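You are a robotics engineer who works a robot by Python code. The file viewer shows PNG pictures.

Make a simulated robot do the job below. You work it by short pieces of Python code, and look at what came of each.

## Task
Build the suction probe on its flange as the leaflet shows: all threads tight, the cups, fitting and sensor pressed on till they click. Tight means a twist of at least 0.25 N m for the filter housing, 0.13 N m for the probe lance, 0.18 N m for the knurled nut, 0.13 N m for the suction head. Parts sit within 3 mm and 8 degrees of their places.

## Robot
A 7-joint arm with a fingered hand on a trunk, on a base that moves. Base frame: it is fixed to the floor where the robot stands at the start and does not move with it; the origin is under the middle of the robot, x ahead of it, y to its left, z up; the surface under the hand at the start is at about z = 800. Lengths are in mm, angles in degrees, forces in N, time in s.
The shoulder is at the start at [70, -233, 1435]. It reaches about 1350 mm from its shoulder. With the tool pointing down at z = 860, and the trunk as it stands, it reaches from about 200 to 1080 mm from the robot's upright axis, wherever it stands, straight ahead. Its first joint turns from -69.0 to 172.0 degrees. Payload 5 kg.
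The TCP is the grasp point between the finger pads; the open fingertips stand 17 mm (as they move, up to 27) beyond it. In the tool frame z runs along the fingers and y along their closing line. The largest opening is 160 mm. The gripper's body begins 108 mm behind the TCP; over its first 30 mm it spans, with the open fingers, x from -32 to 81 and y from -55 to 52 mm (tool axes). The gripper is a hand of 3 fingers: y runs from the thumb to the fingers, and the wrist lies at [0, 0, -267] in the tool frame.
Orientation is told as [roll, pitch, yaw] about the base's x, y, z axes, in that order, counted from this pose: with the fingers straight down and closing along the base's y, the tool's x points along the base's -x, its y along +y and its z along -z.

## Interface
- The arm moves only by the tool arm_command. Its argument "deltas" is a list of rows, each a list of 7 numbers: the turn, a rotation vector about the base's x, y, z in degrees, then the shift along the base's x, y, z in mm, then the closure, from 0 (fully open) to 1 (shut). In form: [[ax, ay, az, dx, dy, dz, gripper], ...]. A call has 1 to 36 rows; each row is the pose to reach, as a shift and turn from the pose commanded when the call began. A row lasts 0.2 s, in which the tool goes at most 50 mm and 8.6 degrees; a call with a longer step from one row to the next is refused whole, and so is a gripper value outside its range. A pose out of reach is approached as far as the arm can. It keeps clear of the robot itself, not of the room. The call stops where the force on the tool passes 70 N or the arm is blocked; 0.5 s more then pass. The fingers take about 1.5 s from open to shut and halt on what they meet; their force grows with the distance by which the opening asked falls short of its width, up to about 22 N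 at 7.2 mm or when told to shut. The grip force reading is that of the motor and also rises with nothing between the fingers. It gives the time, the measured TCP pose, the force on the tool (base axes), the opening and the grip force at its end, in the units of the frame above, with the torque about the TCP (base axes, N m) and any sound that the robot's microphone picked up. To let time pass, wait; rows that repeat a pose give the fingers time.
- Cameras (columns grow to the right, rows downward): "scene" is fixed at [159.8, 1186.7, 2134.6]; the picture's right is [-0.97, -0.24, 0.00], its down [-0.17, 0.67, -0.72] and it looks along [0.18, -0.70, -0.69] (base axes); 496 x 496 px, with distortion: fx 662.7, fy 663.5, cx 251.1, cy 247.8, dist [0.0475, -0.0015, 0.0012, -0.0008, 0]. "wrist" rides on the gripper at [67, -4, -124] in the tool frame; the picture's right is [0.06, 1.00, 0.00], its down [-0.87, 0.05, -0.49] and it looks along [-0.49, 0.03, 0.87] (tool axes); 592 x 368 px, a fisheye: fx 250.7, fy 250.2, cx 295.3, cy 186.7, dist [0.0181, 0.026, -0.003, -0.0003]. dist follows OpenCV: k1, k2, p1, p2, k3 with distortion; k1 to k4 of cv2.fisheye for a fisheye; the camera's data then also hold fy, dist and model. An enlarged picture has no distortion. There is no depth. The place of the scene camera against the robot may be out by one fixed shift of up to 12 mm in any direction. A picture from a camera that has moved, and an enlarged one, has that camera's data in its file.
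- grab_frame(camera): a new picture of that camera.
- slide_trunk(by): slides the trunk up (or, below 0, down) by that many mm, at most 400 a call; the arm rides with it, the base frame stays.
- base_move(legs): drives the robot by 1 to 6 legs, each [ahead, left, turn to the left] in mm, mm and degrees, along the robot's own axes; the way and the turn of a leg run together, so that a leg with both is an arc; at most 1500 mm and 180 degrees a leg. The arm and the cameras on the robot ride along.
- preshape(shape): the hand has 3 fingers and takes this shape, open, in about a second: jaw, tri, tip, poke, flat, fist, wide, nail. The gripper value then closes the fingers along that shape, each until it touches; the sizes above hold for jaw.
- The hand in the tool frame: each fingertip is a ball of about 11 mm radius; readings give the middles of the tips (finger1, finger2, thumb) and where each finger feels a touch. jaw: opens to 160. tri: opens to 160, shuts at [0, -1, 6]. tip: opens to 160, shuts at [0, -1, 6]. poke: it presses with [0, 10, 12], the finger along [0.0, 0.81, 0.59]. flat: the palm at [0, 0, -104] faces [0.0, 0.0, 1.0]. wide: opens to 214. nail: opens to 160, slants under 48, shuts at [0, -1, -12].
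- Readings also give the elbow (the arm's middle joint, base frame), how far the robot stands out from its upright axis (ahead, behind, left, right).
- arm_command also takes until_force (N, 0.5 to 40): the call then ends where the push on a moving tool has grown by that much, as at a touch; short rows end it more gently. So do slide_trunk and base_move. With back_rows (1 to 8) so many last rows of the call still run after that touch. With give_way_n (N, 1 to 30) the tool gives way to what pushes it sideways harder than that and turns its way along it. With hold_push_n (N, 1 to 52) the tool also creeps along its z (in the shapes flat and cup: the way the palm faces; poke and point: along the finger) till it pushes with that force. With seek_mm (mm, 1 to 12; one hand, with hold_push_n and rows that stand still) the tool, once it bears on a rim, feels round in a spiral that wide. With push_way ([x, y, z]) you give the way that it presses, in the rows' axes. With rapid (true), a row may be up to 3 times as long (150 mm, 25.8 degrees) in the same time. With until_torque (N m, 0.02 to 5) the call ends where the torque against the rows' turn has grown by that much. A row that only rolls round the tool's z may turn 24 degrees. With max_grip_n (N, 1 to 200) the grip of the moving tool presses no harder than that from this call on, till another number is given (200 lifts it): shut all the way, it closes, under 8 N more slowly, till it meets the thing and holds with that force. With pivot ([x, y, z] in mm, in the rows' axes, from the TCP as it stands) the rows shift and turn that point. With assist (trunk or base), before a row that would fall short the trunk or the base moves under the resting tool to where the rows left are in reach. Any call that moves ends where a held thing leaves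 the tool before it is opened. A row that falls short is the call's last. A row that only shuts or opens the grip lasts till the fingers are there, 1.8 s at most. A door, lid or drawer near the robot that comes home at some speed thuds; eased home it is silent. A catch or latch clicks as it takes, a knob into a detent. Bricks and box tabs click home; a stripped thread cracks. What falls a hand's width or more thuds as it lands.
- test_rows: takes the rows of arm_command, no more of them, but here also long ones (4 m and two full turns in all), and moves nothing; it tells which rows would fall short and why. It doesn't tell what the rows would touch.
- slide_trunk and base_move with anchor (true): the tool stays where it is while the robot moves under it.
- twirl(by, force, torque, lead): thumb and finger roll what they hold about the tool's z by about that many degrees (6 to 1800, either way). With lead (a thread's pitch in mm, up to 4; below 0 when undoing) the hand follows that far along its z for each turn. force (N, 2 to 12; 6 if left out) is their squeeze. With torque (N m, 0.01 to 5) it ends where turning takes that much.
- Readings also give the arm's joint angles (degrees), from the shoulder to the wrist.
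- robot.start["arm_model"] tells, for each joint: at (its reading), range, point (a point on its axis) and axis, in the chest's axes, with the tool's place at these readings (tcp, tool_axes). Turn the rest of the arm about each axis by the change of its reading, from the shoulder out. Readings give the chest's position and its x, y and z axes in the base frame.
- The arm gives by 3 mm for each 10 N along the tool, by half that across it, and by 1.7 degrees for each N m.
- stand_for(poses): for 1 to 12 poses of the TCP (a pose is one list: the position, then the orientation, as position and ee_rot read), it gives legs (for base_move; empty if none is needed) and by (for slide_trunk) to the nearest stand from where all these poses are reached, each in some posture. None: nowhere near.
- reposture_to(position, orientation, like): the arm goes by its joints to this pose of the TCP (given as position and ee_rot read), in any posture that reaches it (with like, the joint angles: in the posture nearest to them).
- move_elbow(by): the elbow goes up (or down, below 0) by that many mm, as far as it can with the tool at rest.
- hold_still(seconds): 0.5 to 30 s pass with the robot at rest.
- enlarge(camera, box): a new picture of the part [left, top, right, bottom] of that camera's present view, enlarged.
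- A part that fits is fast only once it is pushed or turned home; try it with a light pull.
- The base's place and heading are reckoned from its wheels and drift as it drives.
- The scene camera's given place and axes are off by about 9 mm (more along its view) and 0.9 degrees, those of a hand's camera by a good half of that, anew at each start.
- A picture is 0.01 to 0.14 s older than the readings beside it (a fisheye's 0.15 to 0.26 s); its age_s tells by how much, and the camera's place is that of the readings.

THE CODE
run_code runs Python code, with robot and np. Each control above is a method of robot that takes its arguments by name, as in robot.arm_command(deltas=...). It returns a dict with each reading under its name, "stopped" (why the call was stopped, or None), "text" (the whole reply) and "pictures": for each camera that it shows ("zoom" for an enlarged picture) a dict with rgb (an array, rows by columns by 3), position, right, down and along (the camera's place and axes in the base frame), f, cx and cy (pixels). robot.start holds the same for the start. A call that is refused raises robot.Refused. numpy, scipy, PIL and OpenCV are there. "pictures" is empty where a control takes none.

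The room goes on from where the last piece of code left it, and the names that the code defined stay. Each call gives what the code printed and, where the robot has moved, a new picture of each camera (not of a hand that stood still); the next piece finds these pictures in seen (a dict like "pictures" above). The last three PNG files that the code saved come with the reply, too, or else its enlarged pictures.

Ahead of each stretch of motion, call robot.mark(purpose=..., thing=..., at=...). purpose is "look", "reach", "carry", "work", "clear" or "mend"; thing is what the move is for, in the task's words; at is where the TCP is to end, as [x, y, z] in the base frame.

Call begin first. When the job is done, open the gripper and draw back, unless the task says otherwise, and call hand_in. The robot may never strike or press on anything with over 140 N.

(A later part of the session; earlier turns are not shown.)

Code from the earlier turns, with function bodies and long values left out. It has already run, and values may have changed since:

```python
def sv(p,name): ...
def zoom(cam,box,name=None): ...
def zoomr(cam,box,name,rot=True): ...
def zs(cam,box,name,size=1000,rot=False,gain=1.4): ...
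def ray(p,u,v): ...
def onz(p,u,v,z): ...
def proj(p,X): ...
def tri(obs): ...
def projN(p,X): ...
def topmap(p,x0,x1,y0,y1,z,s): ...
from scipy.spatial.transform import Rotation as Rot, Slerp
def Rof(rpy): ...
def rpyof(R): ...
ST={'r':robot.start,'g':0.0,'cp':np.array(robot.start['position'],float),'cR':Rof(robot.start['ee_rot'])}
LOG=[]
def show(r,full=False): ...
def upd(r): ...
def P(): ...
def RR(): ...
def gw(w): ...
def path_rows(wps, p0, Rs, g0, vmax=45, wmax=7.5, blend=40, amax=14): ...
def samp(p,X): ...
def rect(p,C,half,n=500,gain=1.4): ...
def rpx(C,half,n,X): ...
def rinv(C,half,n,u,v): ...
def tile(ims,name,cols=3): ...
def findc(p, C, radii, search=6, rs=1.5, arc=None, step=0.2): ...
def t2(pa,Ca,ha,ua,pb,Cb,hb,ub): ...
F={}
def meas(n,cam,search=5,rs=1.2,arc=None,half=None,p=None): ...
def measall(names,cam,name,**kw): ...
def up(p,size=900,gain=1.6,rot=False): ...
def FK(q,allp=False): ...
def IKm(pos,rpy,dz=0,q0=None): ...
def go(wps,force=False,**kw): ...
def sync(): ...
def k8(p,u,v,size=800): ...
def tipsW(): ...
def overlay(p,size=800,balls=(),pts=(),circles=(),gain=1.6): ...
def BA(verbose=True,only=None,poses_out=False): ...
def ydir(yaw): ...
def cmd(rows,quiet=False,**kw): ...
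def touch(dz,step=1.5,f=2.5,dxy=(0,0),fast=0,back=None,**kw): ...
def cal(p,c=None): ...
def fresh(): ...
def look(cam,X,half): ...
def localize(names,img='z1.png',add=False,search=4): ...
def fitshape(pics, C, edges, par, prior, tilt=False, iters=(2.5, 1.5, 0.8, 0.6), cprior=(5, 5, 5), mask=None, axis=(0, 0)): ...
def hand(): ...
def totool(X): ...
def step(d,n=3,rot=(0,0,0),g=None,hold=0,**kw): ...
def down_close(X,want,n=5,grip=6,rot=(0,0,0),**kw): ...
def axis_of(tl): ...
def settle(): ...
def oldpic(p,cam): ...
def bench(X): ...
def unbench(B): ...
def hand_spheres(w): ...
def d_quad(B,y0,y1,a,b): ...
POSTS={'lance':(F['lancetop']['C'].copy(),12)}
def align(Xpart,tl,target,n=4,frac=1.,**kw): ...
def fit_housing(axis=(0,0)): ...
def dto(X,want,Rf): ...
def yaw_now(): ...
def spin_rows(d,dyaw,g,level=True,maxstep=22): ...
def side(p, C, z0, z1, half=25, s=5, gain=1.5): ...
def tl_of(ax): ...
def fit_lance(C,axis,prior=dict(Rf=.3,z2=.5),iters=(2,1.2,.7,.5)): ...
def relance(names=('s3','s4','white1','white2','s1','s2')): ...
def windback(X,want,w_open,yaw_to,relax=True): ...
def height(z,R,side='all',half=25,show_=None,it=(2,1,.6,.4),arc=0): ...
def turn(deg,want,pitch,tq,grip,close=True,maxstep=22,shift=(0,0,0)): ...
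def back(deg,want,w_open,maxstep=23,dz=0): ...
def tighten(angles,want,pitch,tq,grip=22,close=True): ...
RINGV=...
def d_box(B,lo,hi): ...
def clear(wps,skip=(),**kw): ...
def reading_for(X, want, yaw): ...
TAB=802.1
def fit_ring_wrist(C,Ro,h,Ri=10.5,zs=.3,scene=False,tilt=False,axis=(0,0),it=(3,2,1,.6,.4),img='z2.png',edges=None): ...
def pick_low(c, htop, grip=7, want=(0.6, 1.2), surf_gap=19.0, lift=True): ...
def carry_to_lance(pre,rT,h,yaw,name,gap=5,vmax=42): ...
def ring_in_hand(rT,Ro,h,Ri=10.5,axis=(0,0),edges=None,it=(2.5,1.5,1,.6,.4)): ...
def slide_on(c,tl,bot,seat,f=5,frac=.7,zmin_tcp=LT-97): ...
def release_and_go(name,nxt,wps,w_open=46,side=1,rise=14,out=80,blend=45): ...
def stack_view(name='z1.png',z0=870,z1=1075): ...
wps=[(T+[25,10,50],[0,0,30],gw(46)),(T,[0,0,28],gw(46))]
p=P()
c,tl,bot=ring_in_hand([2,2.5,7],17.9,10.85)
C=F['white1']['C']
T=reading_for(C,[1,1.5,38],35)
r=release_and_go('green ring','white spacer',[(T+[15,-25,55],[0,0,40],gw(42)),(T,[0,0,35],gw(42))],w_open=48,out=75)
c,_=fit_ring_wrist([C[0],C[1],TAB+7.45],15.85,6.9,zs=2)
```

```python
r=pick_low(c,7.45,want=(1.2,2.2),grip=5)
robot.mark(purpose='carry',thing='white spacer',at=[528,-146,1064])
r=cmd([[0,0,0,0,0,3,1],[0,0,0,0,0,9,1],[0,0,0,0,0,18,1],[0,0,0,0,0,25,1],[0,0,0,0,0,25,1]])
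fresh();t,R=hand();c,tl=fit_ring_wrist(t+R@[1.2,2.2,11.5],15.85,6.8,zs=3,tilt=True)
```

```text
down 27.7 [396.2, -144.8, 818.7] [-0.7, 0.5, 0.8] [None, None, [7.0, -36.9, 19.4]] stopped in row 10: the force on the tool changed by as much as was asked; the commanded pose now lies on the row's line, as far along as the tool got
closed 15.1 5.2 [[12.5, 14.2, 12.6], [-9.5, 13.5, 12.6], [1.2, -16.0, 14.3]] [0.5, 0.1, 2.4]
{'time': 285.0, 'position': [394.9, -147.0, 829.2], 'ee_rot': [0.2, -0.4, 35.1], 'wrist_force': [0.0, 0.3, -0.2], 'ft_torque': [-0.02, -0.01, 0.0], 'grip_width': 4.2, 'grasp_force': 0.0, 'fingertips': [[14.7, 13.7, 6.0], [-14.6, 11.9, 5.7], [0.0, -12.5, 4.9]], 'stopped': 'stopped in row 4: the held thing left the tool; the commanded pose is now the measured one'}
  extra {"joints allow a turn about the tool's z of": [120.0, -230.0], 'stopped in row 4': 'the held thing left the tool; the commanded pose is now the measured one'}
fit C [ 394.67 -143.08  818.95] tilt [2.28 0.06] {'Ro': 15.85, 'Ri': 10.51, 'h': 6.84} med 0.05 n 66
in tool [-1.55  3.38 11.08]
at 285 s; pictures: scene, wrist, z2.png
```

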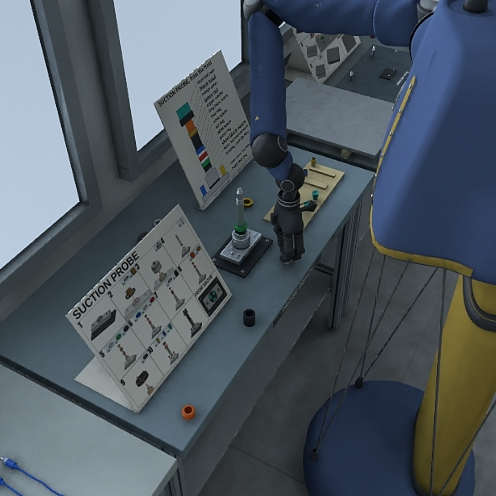

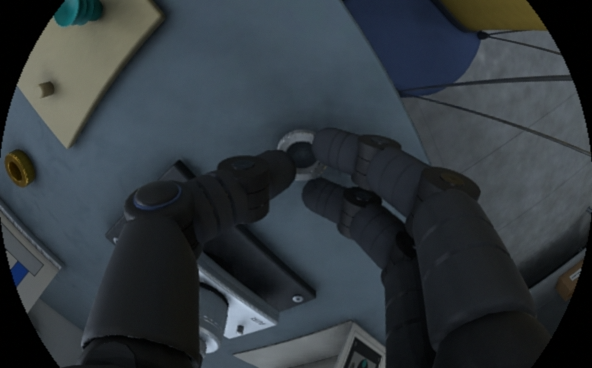

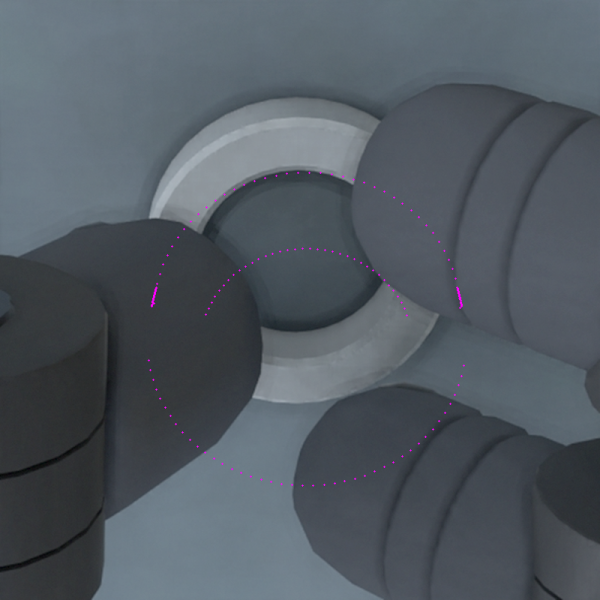

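```python
robot.mark(purpose='mend',thing='white spacer',at=[395,-146,862])
ST['g']=gw(30);sync();p=P()
r=go([([p[0],p[1],862],None,None)],quiet=True,amax=12)
r=upd(robot.preshape(shape='nail'));ST['g']=0.;sync()
r=go([([p[0],p[1],852],[0,0,35],gw(70)),([p[0],p[1],832],[0,0,35],gw(42))],vmax=5,amax=3,hold=2)
fresh();c,_=fit_ring_wrist([C[0],C[1],TAB+7.45],15.85,6.8,zs=2,it=(4,3,2,1,.6,.4))
a2=look('scene',P(),45);b2=look('wrist',P()+[0,0,-5],50);tile([up(a2,700),up(b2,700)],'z1.png')
```

```text
{'time': 289.3, 'position': [395.2, -148.9, 831.6], 'ee_rot': [-0.2, -0.2, 35.1], 'wrist_force': [0.2, -0.5, 0.7], 'ft_torque': [0.0, 0.02, 0.01], 'grip_width': 46.9, 'grasp_force': 0.0, 'fingertips': [[15.3, 30.7, -11.2], [-15.6, 30.9, -11.9], [0.9, -36.6, -7.2]], 'stopped': None}
  extra {'mean force': [0.04, -0.23, 0.08], "joints allow a turn about the tool's z of": [120.0, -230.0]}
  err [ 0.3 -1.9 -0.4]
fit C [ 390.66 -146.24  809.78] tilt [-0.  0.] {'Ro': 15.85, 'Ri': 10.49, 'h': 6.67} med 0.02 n 172
in tool [ 2.86  3.49 21.79]
at 289 s; pictures: scene, wrist, z2.png, z1.png
```

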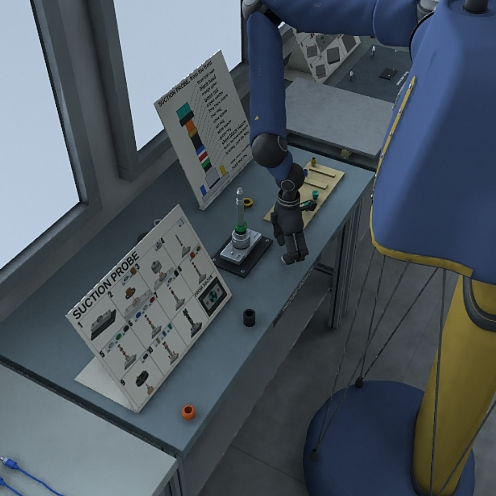

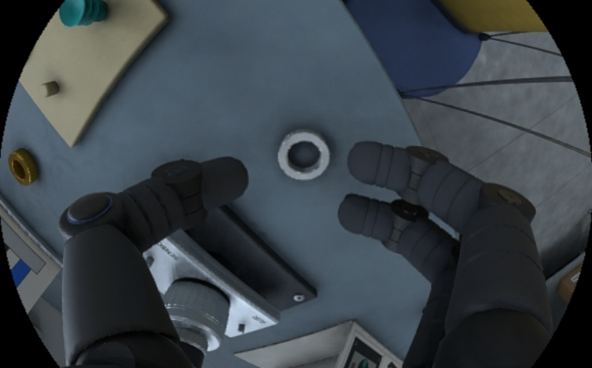

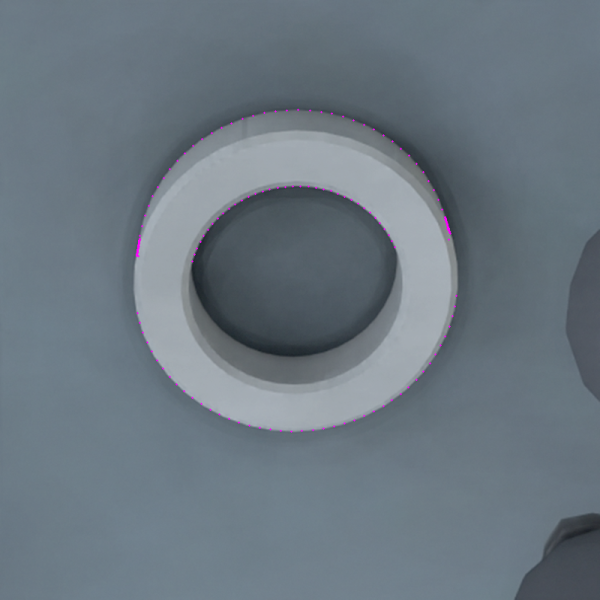

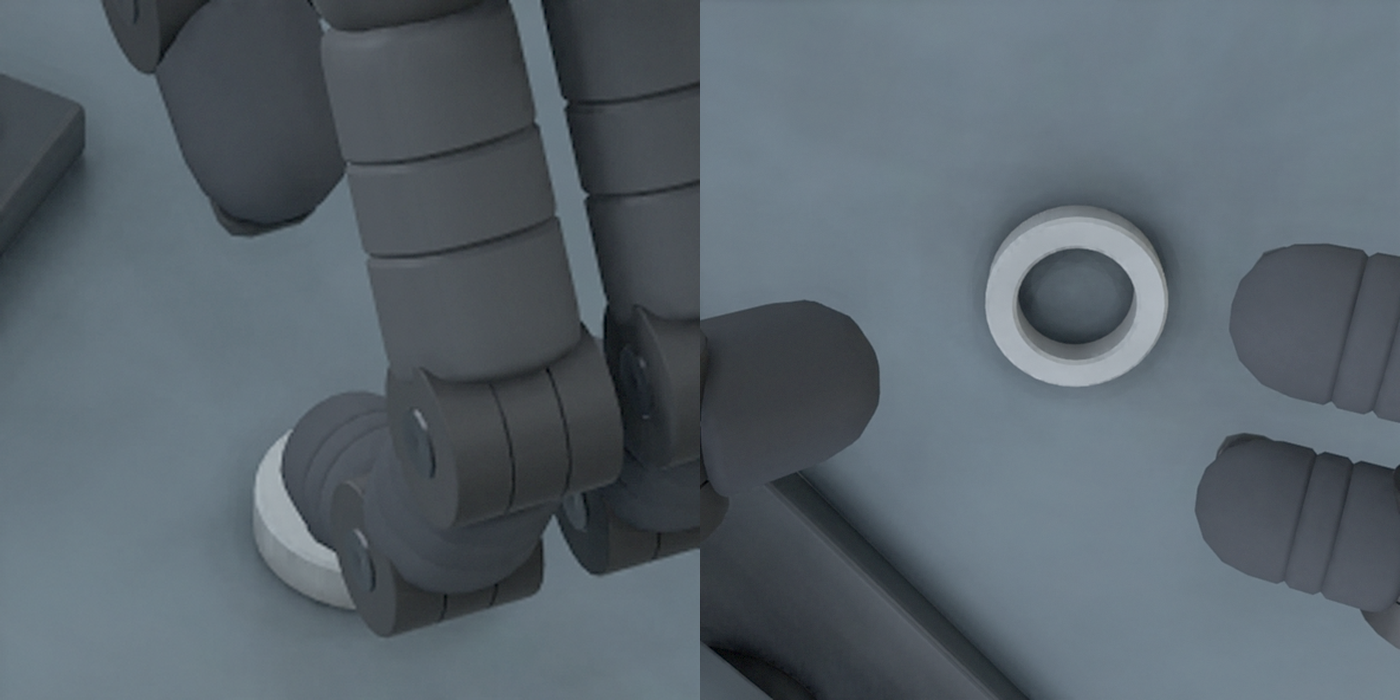

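```python
def pick_nail(c,htop,grip=5,want=(1.2,1.5),gap=1.5):
    t,R=hand();d=np.array(c)-(t+R@np.array([want[0],want[1],gap-htop]));D=-d[2]
    rv=Rot.from_matrix(Rof([0,0,yaw_now()])@RR().T).as_rotvec(degrees=True)
    zs_=list(np.linspace(0,D-5,int(np.ceil((D-5)/5))+1)[1:]);n1=len(zs_);zs_+=list(np.arange(D-3.6,D+5,1.2))
    k=lambda i:min(1,(i+1)/(n1*.6))
    rows=[[*(rv*k(i)),d[0]*k(i),d[1]*k(i),-z,ST['g']] for i,z in enumerate(zs_)]
    r=cmd(rows,until_force=3,quiet=True);print('down',round(D,1),r['position'],r['wrist_force'],r['grip_width'],r['fingertips'],r.get('touch'),r['stopped'])
    r=cmd([[0,0,0,0,0,0,1.]]*4,max_grip_n=grip,hold_push_n=3,quiet=True);print('closed',r['position'],r['grip_width'],r['grasp_force'],r['fingertips'],r.get('touch'),r['wrist_force'])
    return r
robot.mark(purpose='reach',thing='white spacer',at=[394,-146,803])
r=pick_nail(c,7.45)
fresh();a2=look('scene',P(),45);b2=look('wrist',P()+[0,0,5],45);tile([up(a2,700),up(b2,700)],'z1.png')
```

```text
down 27.7 [392.4, -146.9, 800.0] [0.5, 0.7, -0.1] 41.6 [[15.2, 32.1, -11.9], [-15.4, 32.1, -11.9], [0.0, -32.4, -13.2]] None None
closed [392.2, -147.3, 799.7] 19.5 5.7 [[14.5, 19.1, -11.8], [-15.0, 19.9, -11.0], [-0.3, -24.2, -13.7]] [[8.7, 12.1, -3.1], [-9.0, 13.4, -3.1], [0.1, -14.4, -8.3]] [-0.6, -0.4, 0.6]
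at 295 s; pictures: scene, wrist, z1.png
```

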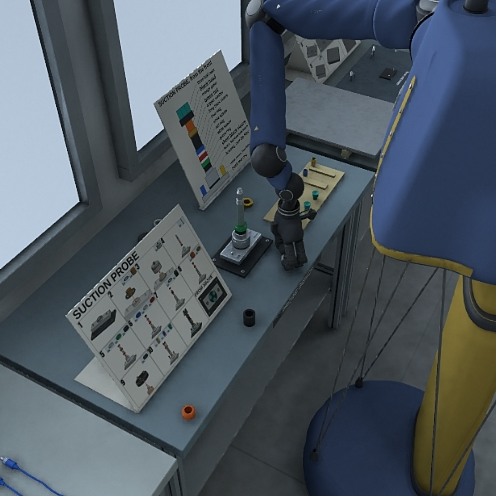

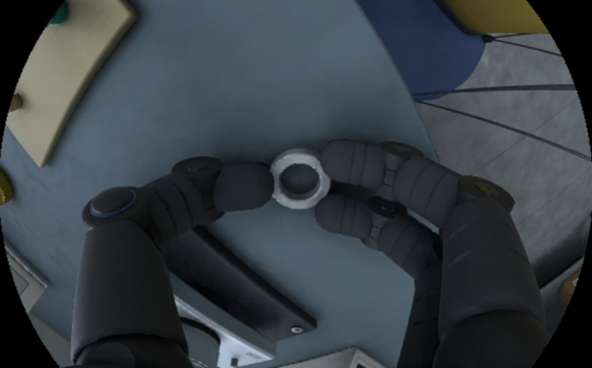

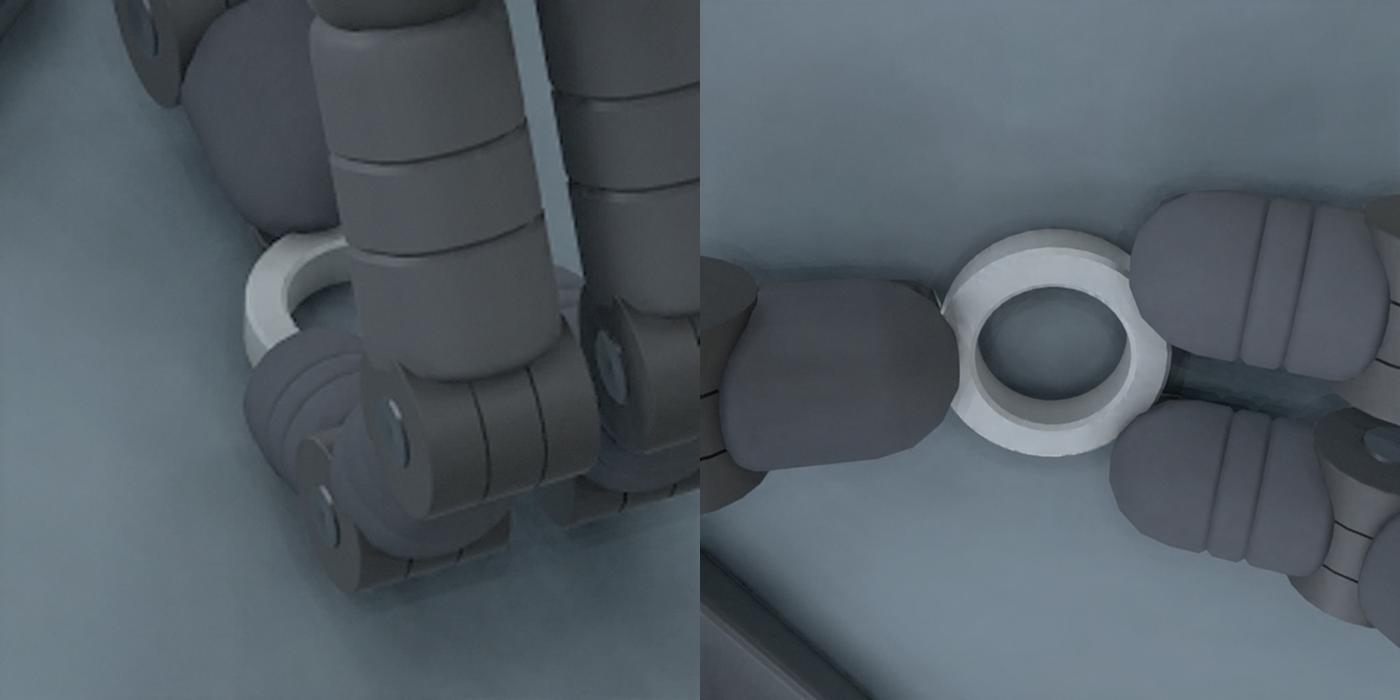

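```python
robot.mark(purpose='carry',thing='white spacer',at=[528,-146,1045])
r=cmd([[0,0,0,0,0,3,1],[0,0,0,0,0,9,1],[0,0,0,0,0,17,1],[0,0,0,0,0,25,1],[0,0,0,0,0,25,1]])
fresh();t,R=hand();c,tl=fit_ring_wrist(t+R@[1.2,0,-10],15.85,6.8,zs=3,tilt=True)
```

```text
{'time': 296.4, 'position': [392.3, -148.7, 824.5], 'ee_rot': [0.3, 0.1, 35.2], 'wrist_force': [-0.4, -0.7, 0.1], 'ft_torque': [0.0, -0.02, 0.01], 'grip_width': 19.3, 'grasp_force': 5.0, 'fingertips': [[14.5, 19.1, -11.8], [-14.6, 19.4, -12.1], [-0.3, -24.2, -13.7]], 'stopped': None}
  extra {'touch': [[8.6, 12.1, -3.6], [-9.4, 11.5, -2.6], [-0.3, -15.0, -7.3]], "joints allow a turn about the tool's z of": [120.0, -230.0]}
fit C [ 390.64 -148.37  833.28] tilt [-1.22 -1.8 ] {'Ro': 15.85, 'Ri': 10.5, 'h': 6.86} med 0.02 n 104
in tool [ 1.64  0.62 -8.32]
at 296 s; pictures: scene, wrist, z2.png
```

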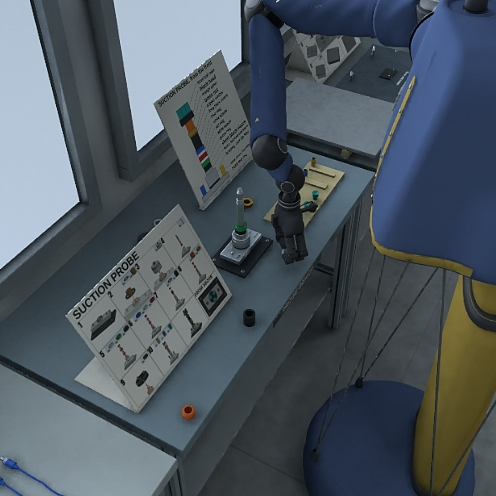

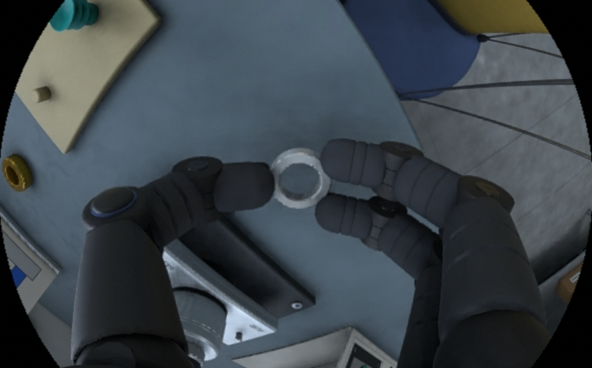

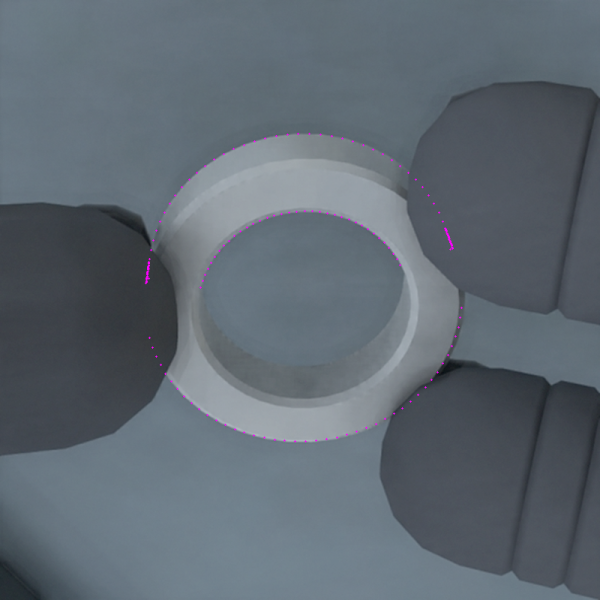

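```python
FIX=['s3','s4','s1','s2','white2','head'];rT=totool(c);p=P()
carry_to_lance([(p+[8,-3,90],[0,0,45],None),([430,-155,1070],[0,0,66],None)],rT,7.45,70,'white spacer')
c,tl,bot=ring_in_hand(rT,15.85,6.8)
```

```text
clearance {'L1': 148, 'L1s': 231, 'L2': 237, 'wall': 303, 'plate': 431, 'flange': 47, 'tray': 101, 'lance': 1}
[526.6, -145.0, 1043.8] 18.8 5.5 [[8.7, 11.8, -1.7], [-9.1, 11.9, -2.1], [0.0, -16.2, -7.1]] None
loc [ 1.27  1.57  0.43 -0.03  0.04 -0.04] true tcp [ 525.76 -142.64 1044.24] -read [-0.84  1.96  0.44] {'s3': (0.0, 0.2), 's4': (-0.2, -0.3), 's1': (0.4, -0.1), 'white2': (-0.5, -0.2), 'head': (0.2, 0.7)}
fit C [ 526.32 -142.64 1052.41] tilt [1.26 1.57] {'Ro': 15.87, 'Ri': 10.62, 'h': 6.85} med 0.07 n 266
in tool [ 1.49 -0.44 -7.65]
bottom [ 526.12 -142.48 1045.06] off axis [-1.6  -0.02]
at 300 s; pictures: scene, wrist, z2.png
```

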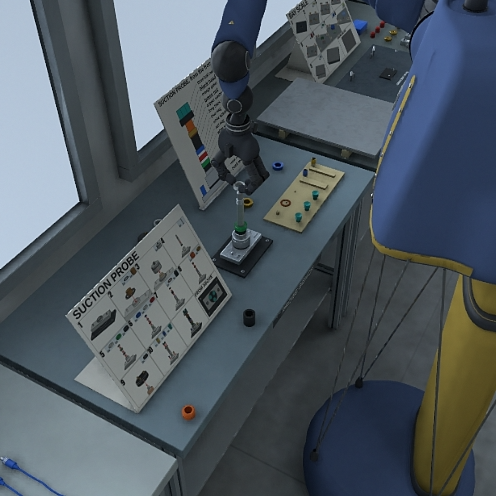

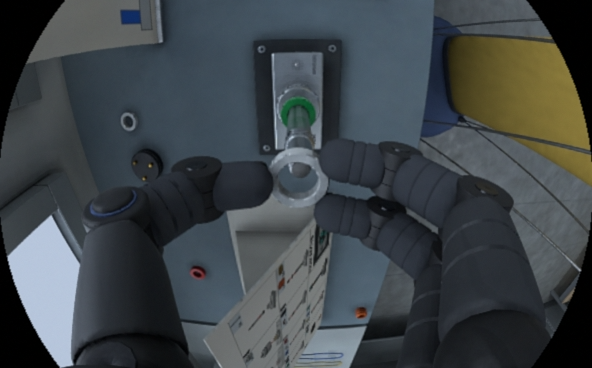

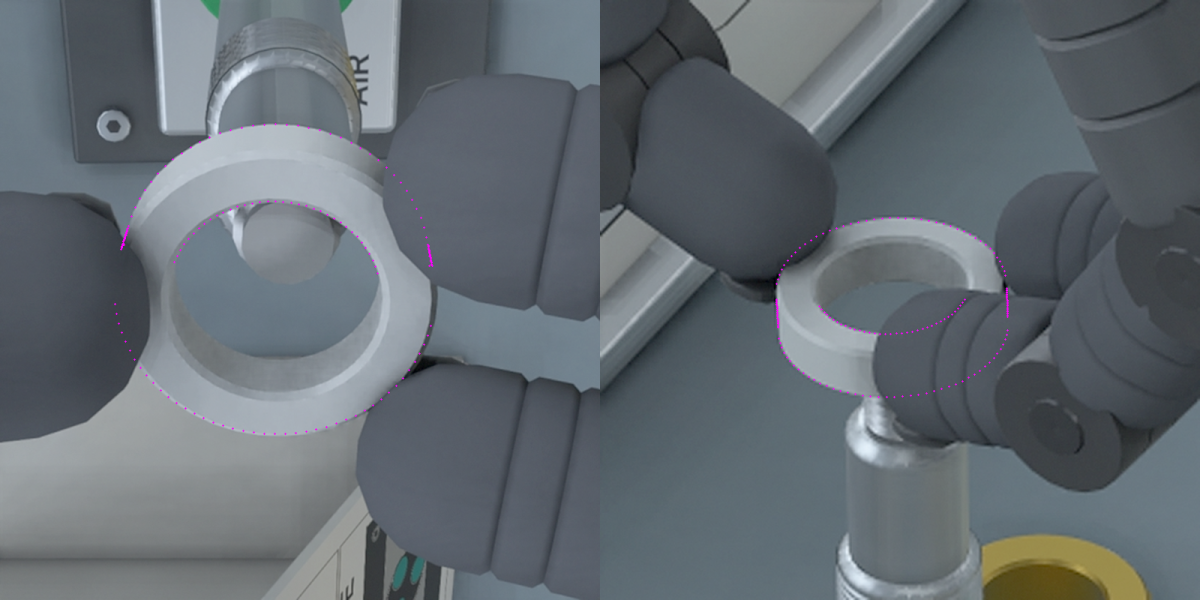

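```python
r=slide_on(c,tl,bot,913.5,frac=.4,f=4)
assert not r['stopped'] and all(x is not None for x in r['touch'])
C=F['red']['C'];T=reading_for(C,[1,1.5,22],15)
wps=[(unbench([690,55,940]),[0,0,55],None),(unbench([785,150,905]),[0,0,25],None),(T+[0,-15,50],[0,0,15],gw(46)),(T,[0,0,15],gw(46))]
p=P();ux=-RR()[:,0];ST['g']=gw(46)
wp=[(p+ux*12+[0,0,14],None,None),(p+ux*62+[0,0,16],None,None)]+wps
clear(wp,blend=45);go(wp,test=True,blend=45);ST['g']=1.
fresh();t,R=hand();a2=look('scene',t,70);b2=look('wrist',t,50);tile([up(a2,600),up(b2,600)],'z2.png')
```

```text
rows 24 D 100.9 d [-1.59 -0.03 -0.01]
[524.3, -143.5, 942.8] F [0.3, 0.4, -0.4] 18.3 [[9.0, 10.9, -1.9], [-8.5, 12.9, -2.0], [-0.4, -15.8, -2.0]] None
clearance {'L1': 55, 'L1s': 57, 'L2': 134, 'wall': 74, 'plate': 503, 'flange': 81, 'tray': 191, 'lance': 12}
17 every row is in reach
fingertips at the last pose, as now bent (base frame): [[825.0, 155.0, 847.0], [854.0, 164.0, 847.0], [850.0, 119.0, 849.0]]
at 305 s; pictures: scene, wrist, z2.png
```

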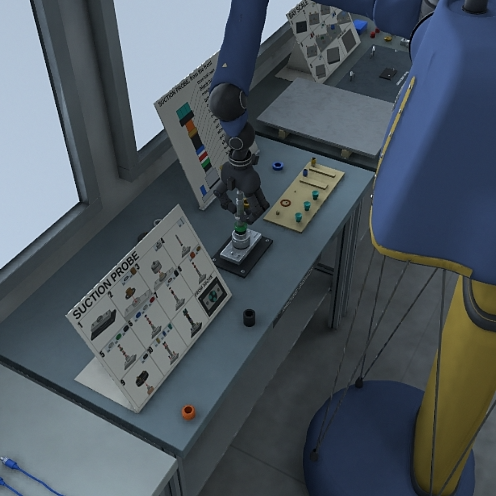

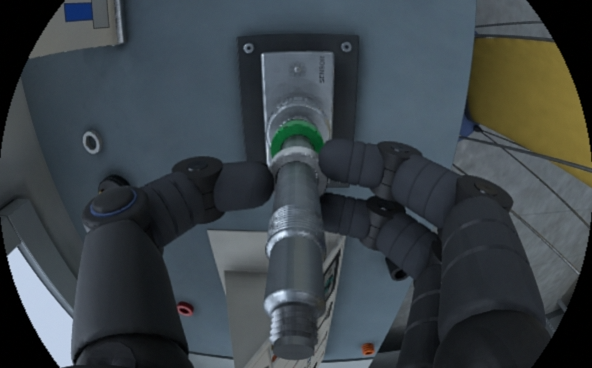

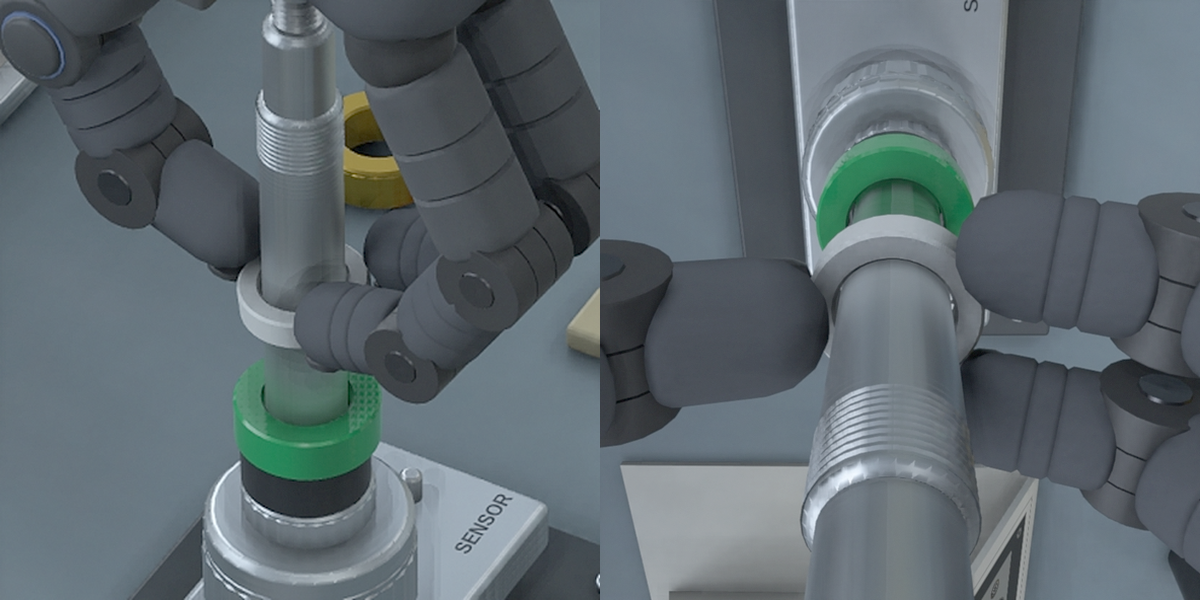

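```python
r=release_and_go('white spacer','red ring',wps,w_open=46,side=-1,out=62)
stack_view()
c,_=fit_ring_wrist([C[0],C[1],TAB+11.45],17.9,10.85,zs=2,it=(4,3,2,1,.6,.4))
```

```text
clearance {'L1': 56, 'L1s': 57, 'L2': 134, 'wall': 74, 'plate': 502, 'flange': 82, 'tray': 191, 'lance': 12}
[845.9, 143.8, 835.6] [0.1, -0.1, 15.0] [78.3, -2.4, -112.0, 56.6, -65.5, 1.3, 46.7] None [-891.0, 49.0]
fit C [844.34 144.55 811.71] tilt [-0. -0.] {'Ro': 17.88, 'Ri': 10.73, 'h': 10.96} med 0.06 n 171
in tool [ 0.81  1.04 24.04]
at 310 s; pictures: scene, wrist, z1.png, z2.png
```

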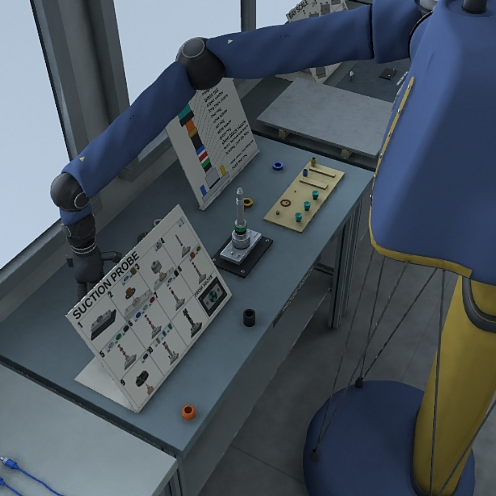

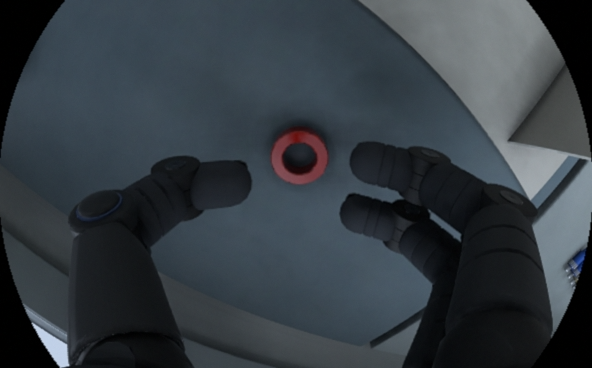

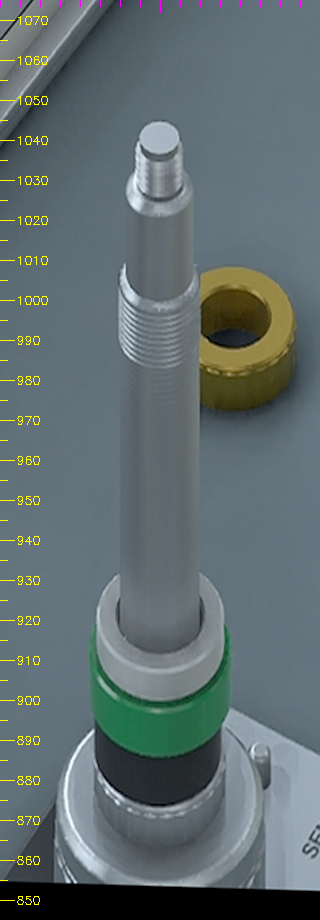

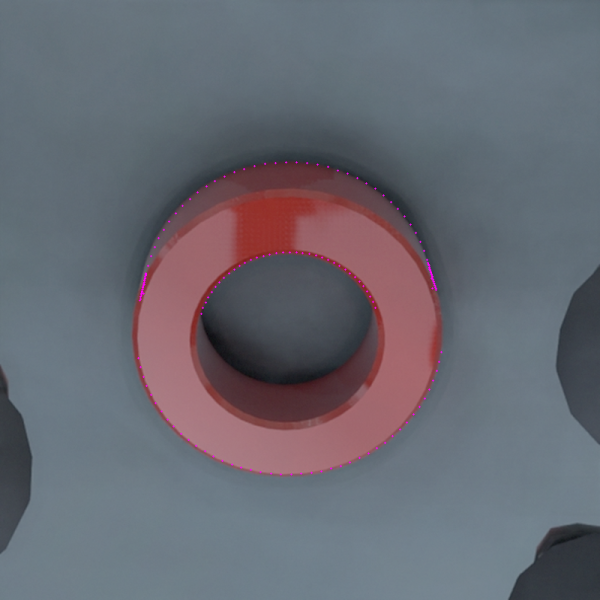

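```python
r=pick_nail(c,11.45,grip=6,gap=-1.5,want=(1.3,1.2))
assert r['grip_width']>20 and all(x is not None for x in r['touch'])
p=P();rT=np.array([1.4,1.2,-13.])
carry_to_lance([(p+[0,0,75],None,None),(unbench([785,150,960]),[0,0,30],None),(unbench([670,25,1065]),[0,0,60],None)],rT,11.45,70,'red ring')
c,tl,bot=ring_in_hand(rT,17.9,10.85)
```

```text
down 37.0 [845.6, 143.0, 798.5] [0.4, 0.4, 1.4] 47.4 [[15.2, 32.8, -12.8], [-15.0, 32.8, -11.9], [-0.1, -34.8, -13.7]] [[18.1, 26.7, -1.4], [-13.1, 27.6, -1.2], None] stopped in row 13: the force on the tool changed by as much as was asked; the commanded pose now lies on the row's line, as far along as the tool got
closed [845.6, 143.0, 798.3] 25.6 6.3 [[15.4, 21.1, -12.3], [-14.4, 23.0, -12.4], [0.3, -25.3, -12.9]] [[10.7, 15.2, -7.0], [-10.4, 17.2, -5.7], [-0.3, -16.5, -13.0]] [-0.6, 1.4, 2.5]
clearance {'L1': 48, 'L1s': 54, 'L2': 147, 'wall': 74, 'plate': 538, 'flange': 176, 'tray': 243, 'lance': 3}
[526.7, -145.1, 1042.4] 25.4 6.4 [[8.4, 13.2, -8.2], [-10.0, 16.5, -9.5], [-0.9, -17.0, -13.6]] None
loc [ 0.13  2.95  2.28 -0.06 -0.03  0.03] true tcp [ 528.02 -141.52 1041.73] -read [ 1.02  3.68 -0.47] {'s3': (0.1, 0.2), 's4': (0.1, -0.3), 's1': (0.5, -0.1), 's2': (-0.8, -0.0), 'white2': (-0.2, -0.2), 'head': (-0.1, 0.4)}
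fit C [ 524.88 -141.56 1057.43] tilt [-0.58  0.16] {'Ro': 17.87, 'Ri': 10.58, 'h': 10.75} med 0.06 n 290
in tool [  0.28   0.74 -14.03]
bottom [ 524.85 -141.67 1046.03] off axis [-0.33 -0.83]
at 320 s; pictures: scene, wrist, z2.png
```

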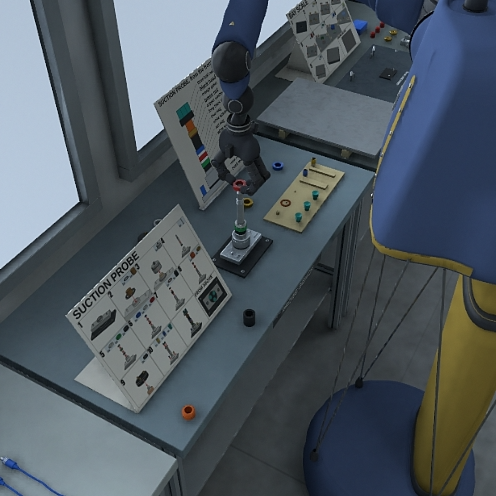

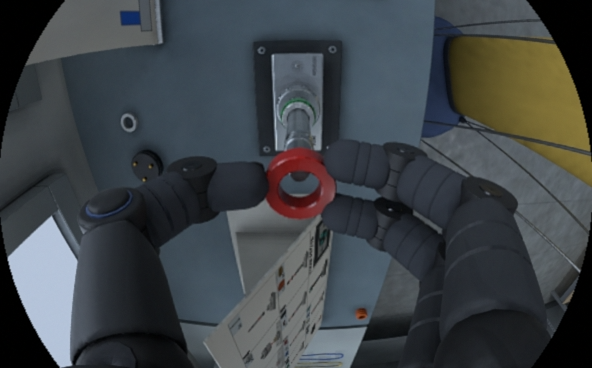

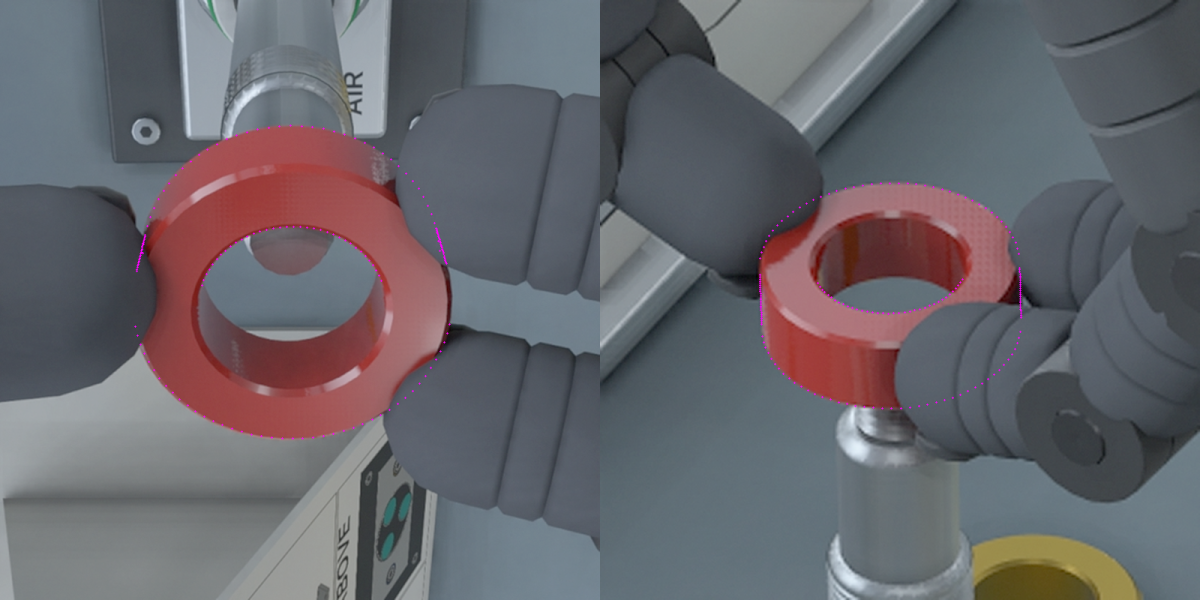

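```python
r=slide_on(c,tl,bot,921.5,frac=.4,f=4)
assert not r['stopped'] and all(x is not None for x in r['touch'])
C=F['white2']['C'];T=reading_for(C,[1,1.5,24],60)
POSTS['head']=(np.r_[F['head']['C'][:2],830.],28.)
wps=[(unbench([700,45,945]),[0,0,64],None),(T+[-8,0,55],[0,0,60],gw(42)),(T,[0,0,60],gw(42))]
r=release_and_go('red ring','white spacer',wps,w_open=46,side=-1,out=58)
stack_view()
c,_=fit_ring_wrist([C[0],C[1],TAB+7.45],15.85,6.8,zs=2,it=(4,3,2,1,.6,.4))
```

```text
rows 24 D 99.6 d [-0.33 -0.82  0.  ]
[524.6, -146.4, 943.7] F [1.8, 1.6, 0.2] 25.0 [[9.7, 12.6, -11.7], [-9.3, 15.9, -6.6], [-0.4, -16.6, -13.9]] None
clearance {'L1': 71, 'L1s': 157, 'L2': 22, 'wall': 14, 'plate': 472, 'flange': 85, 'tray': 189, 'lance': 11, 'head': 21}
[801.4, -205.4, 832.9] [0.0, -0.3, 60.3] [83.4, 29.9, -118.0, 83.8, -58.0, -2.8, -5.5] None [-892.0, 48.0]
fit C [ 799.58 -206.98  808.92] tilt [-0. -0.] {'Ro': 15.85, 'Ri': 10.5, 'h': 6.67} med 0.02 n 172
in tool [ 3.86  1.1  24.05]
at 329 s; pictures: scene, wrist, z1.png, z2.png
```

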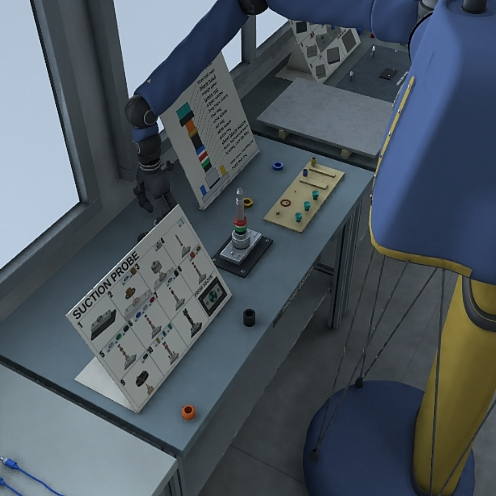

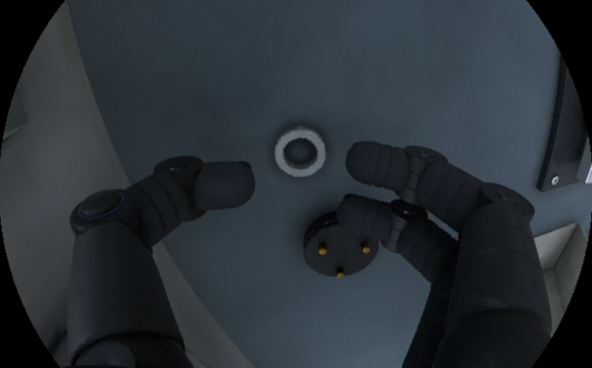

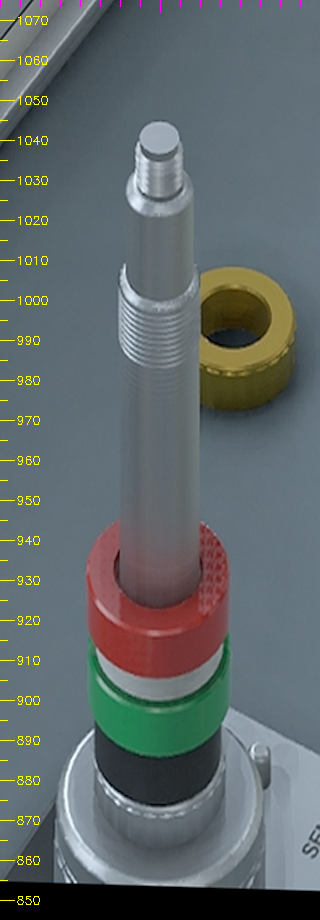

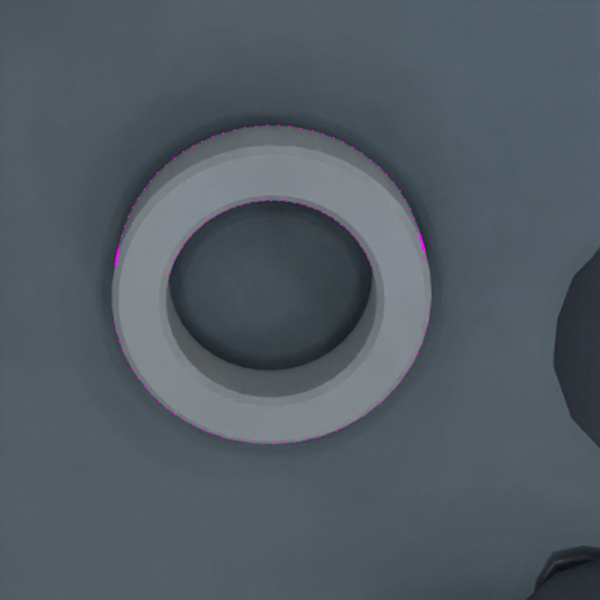

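```python
r=pick_nail(c,7.45,grip=5,gap=-1.5,want=(1.3,1.0))
assert r['grip_width']>14 and all(x is not None for x in r['touch'])
p=P();rT=np.array([1.4,0.2,-9.]);FIX=['s3','s4','s1','s2','head','long']
r=cmd([[0,0,0,0,0,3,1],[0,0,0,0,0,10,1],[0,0,0,0,0,20,1]],quiet=True);print(r['grip_width'],r.get('touch'),r['stopped'])
assert not r['stopped']
carry_to_lance([(p+[-5,5,90],None,None),(unbench([680,20,1065]),[0,0,68],None)],rT,7.45,70,'white spacer')
c,tl,bot=ring_in_hand(rT,15.85,6.8)
```

```text
down 33.0 [800.2, -207.8, 800.3] [0.5, -0.2, 1.0] 41.5 [[15.0, 31.9, -11.0], [-14.7, 32.3, -11.5], [0.0, -32.4, -13.7]] [[9.2, 26.0, -0.8], [-19.1, 25.1, -0.4], None] stopped in row 13: the force on the tool changed by as much as was asked; the commanded pose now lies on the row's line, as far along as the tool got
closed [800.8, -208.5, 797.1] 20.9 5.5 [[14.8, 19.3, -12.2], [-14.9, 20.7, -12.1], [0.1, -25.5, -12.8]] [[10.3, 13.2, -4.5], [-12.0, 14.0, -5.1], [1.4, -16.6, -7.4]] [-0.4, -0.3, 3.0]
20.8 [[9.4, 12.1, -4.3], [-9.8, 12.1, -5.9], [1.1, -14.9, -8.0]] None
clearance {'L1': 106, 'L1s': 194, 'L2': 25, 'wall': 24, 'plate': 472, 'flange': 176, 'tray': 242, 'lance': 2, 'head': 21}
[528.5, -145.5, 1044.3] 21.0 5.1 [[9.5, 11.7, -4.4], [-10.4, 14.1, -5.0], [1.3, -14.7, -8.4]] None
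loc [ 3.28  2.12  0.04 -0.04  0.08 -0.01] true tcp [ 525.94 -142.53 1045.33] -read [-2.76  2.87  1.03] {'s3': (0.1, 0.3), 's4': (-0.2, -0.2), 's1': (0.2, -0.5), 's2': (-25.4, 31.5), 'head': (0.1, 0.3)}
fit C [ 526.68 -143.04 1054.64] tilt [ 0.26 -0.92] {'Ro': 15.86, 'Ri': 10.7, 'h': 6.86} med 0.07 n 246
in tool [ 1.01  0.61 -9.45]
bottom [ 526.79 -143.01 1047.29] off axis [-2.27  0.51]
at 339 s; pictures: scene, wrist, z2.png
```

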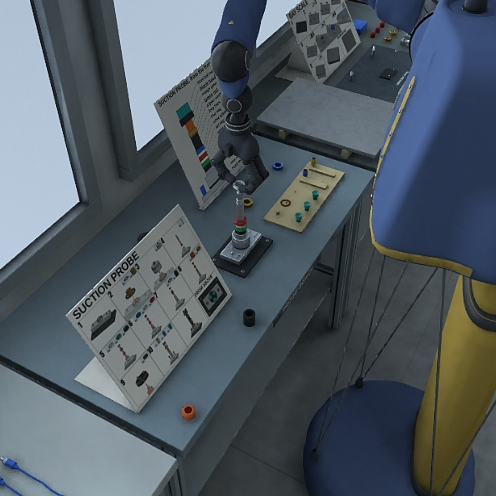

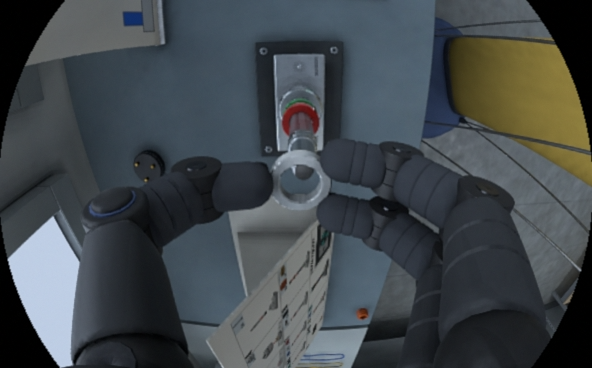

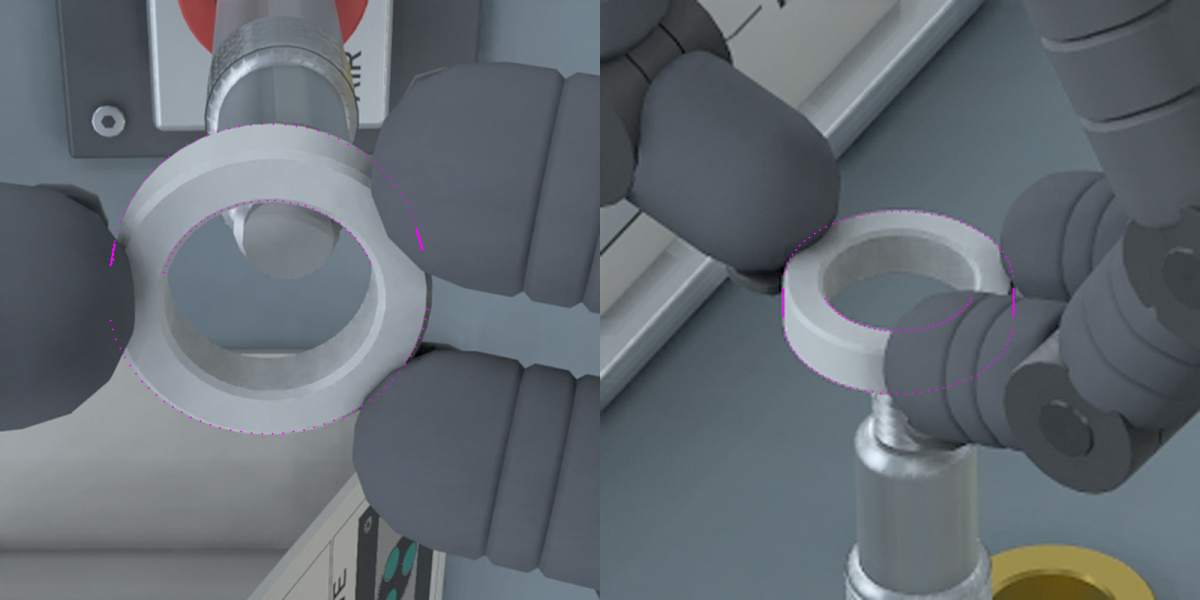

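```python
r=slide_on(c,tl,bot,933.5,frac=.4,f=4)
assert not r['stopped'] and all(x is not None for x in r['touch'])
C=F['blue']['C'];T=reading_for(C,[1,1.5,24],5)
wps=[(unbench([610,-250,930]),[0,0,35],None),(T+[0,10,60],[0,0,5],gw(46)),(T,[0,0,5],gw(46))]
r=release_and_go('white spacer','blue ring',wps,w_open=46,side=1,out=75)
stack_view()
c,_=fit_ring_wrist([C[0],C[1],TAB+11.45],17.9,10.85,zs=2,it=(4,3,2,1,.6,.4))
```

```text
rows 25 D 101.3 d [-2.29  0.51 -0.01]
[524.9, -144.2, 1001.5] F [0.3, -1.1, 0.6] 20.9 [[9.6, 11.6, -1.9], [-9.1, 13.3, -2.7], [1.5, -14.8, -10.0]] stopped in row 15: the force on the tool changed by as much as was asked; the commanded pose now lies on the row's line, as far along as the tool got
Traceback (most recent call last):
  File "code98", line 3, in <module>
    assert not r['stopped'] and all(x is not None for x in r['touch'])
           ^^^^^^^^^^^^^^^^^^^^^^^^^^^^^^^^^^^^^^^^^^^^^^^^^^^^^^^^^^^
AssertionError
at 342 s; pictures: scene, wrist
```

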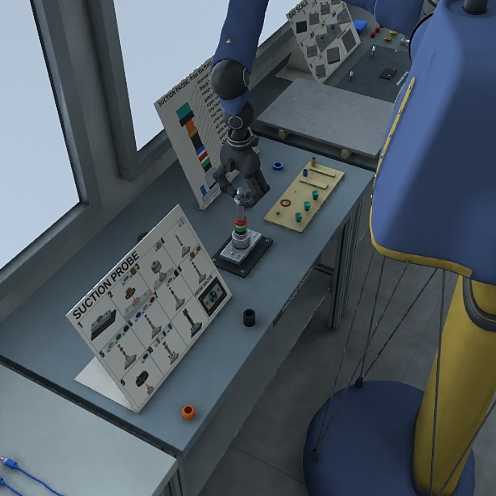

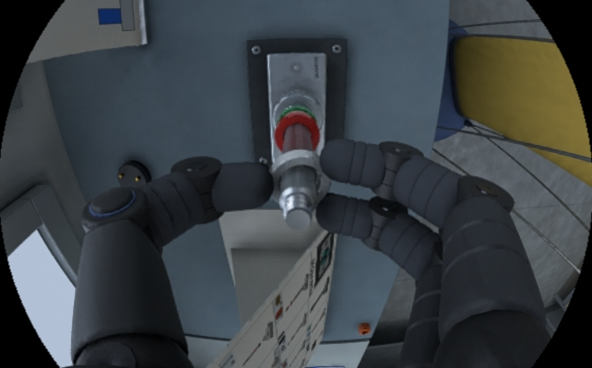

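```python
fresh();FIX=['s3','s4','s1','head','long'];rT=np.array([1.0,.6,-9.5])
c,tl,bot=ring_in_hand(rT,15.85,6.8,edges=RINGV[:3])
```

```text
loc [ 0.66  0.09  2.   -0.02  0.01  0.04] true tcp [ 524.55 -142.94  999.82] -read [-0.35  1.26 -1.68] {'s3': (-0.2, 0.3), 's4': (0.0, -0.5), 's1': (0.3, -0.2), 'head': (-0.1, 0.9)}
fit C [ 523.43 -142.01 1010.3 ] tilt [-3.55 -6.87] {'Ro': 15.84, 'Ri': 10.67, 'h': 6.74} med 0.07 n 213
in tool [ 1.35  0.88 -9.52]
bottom [ 524.3  -142.47 1003.01] off axis [ 0.22 -0.03]
at 342 s; pictures: z2.png
```

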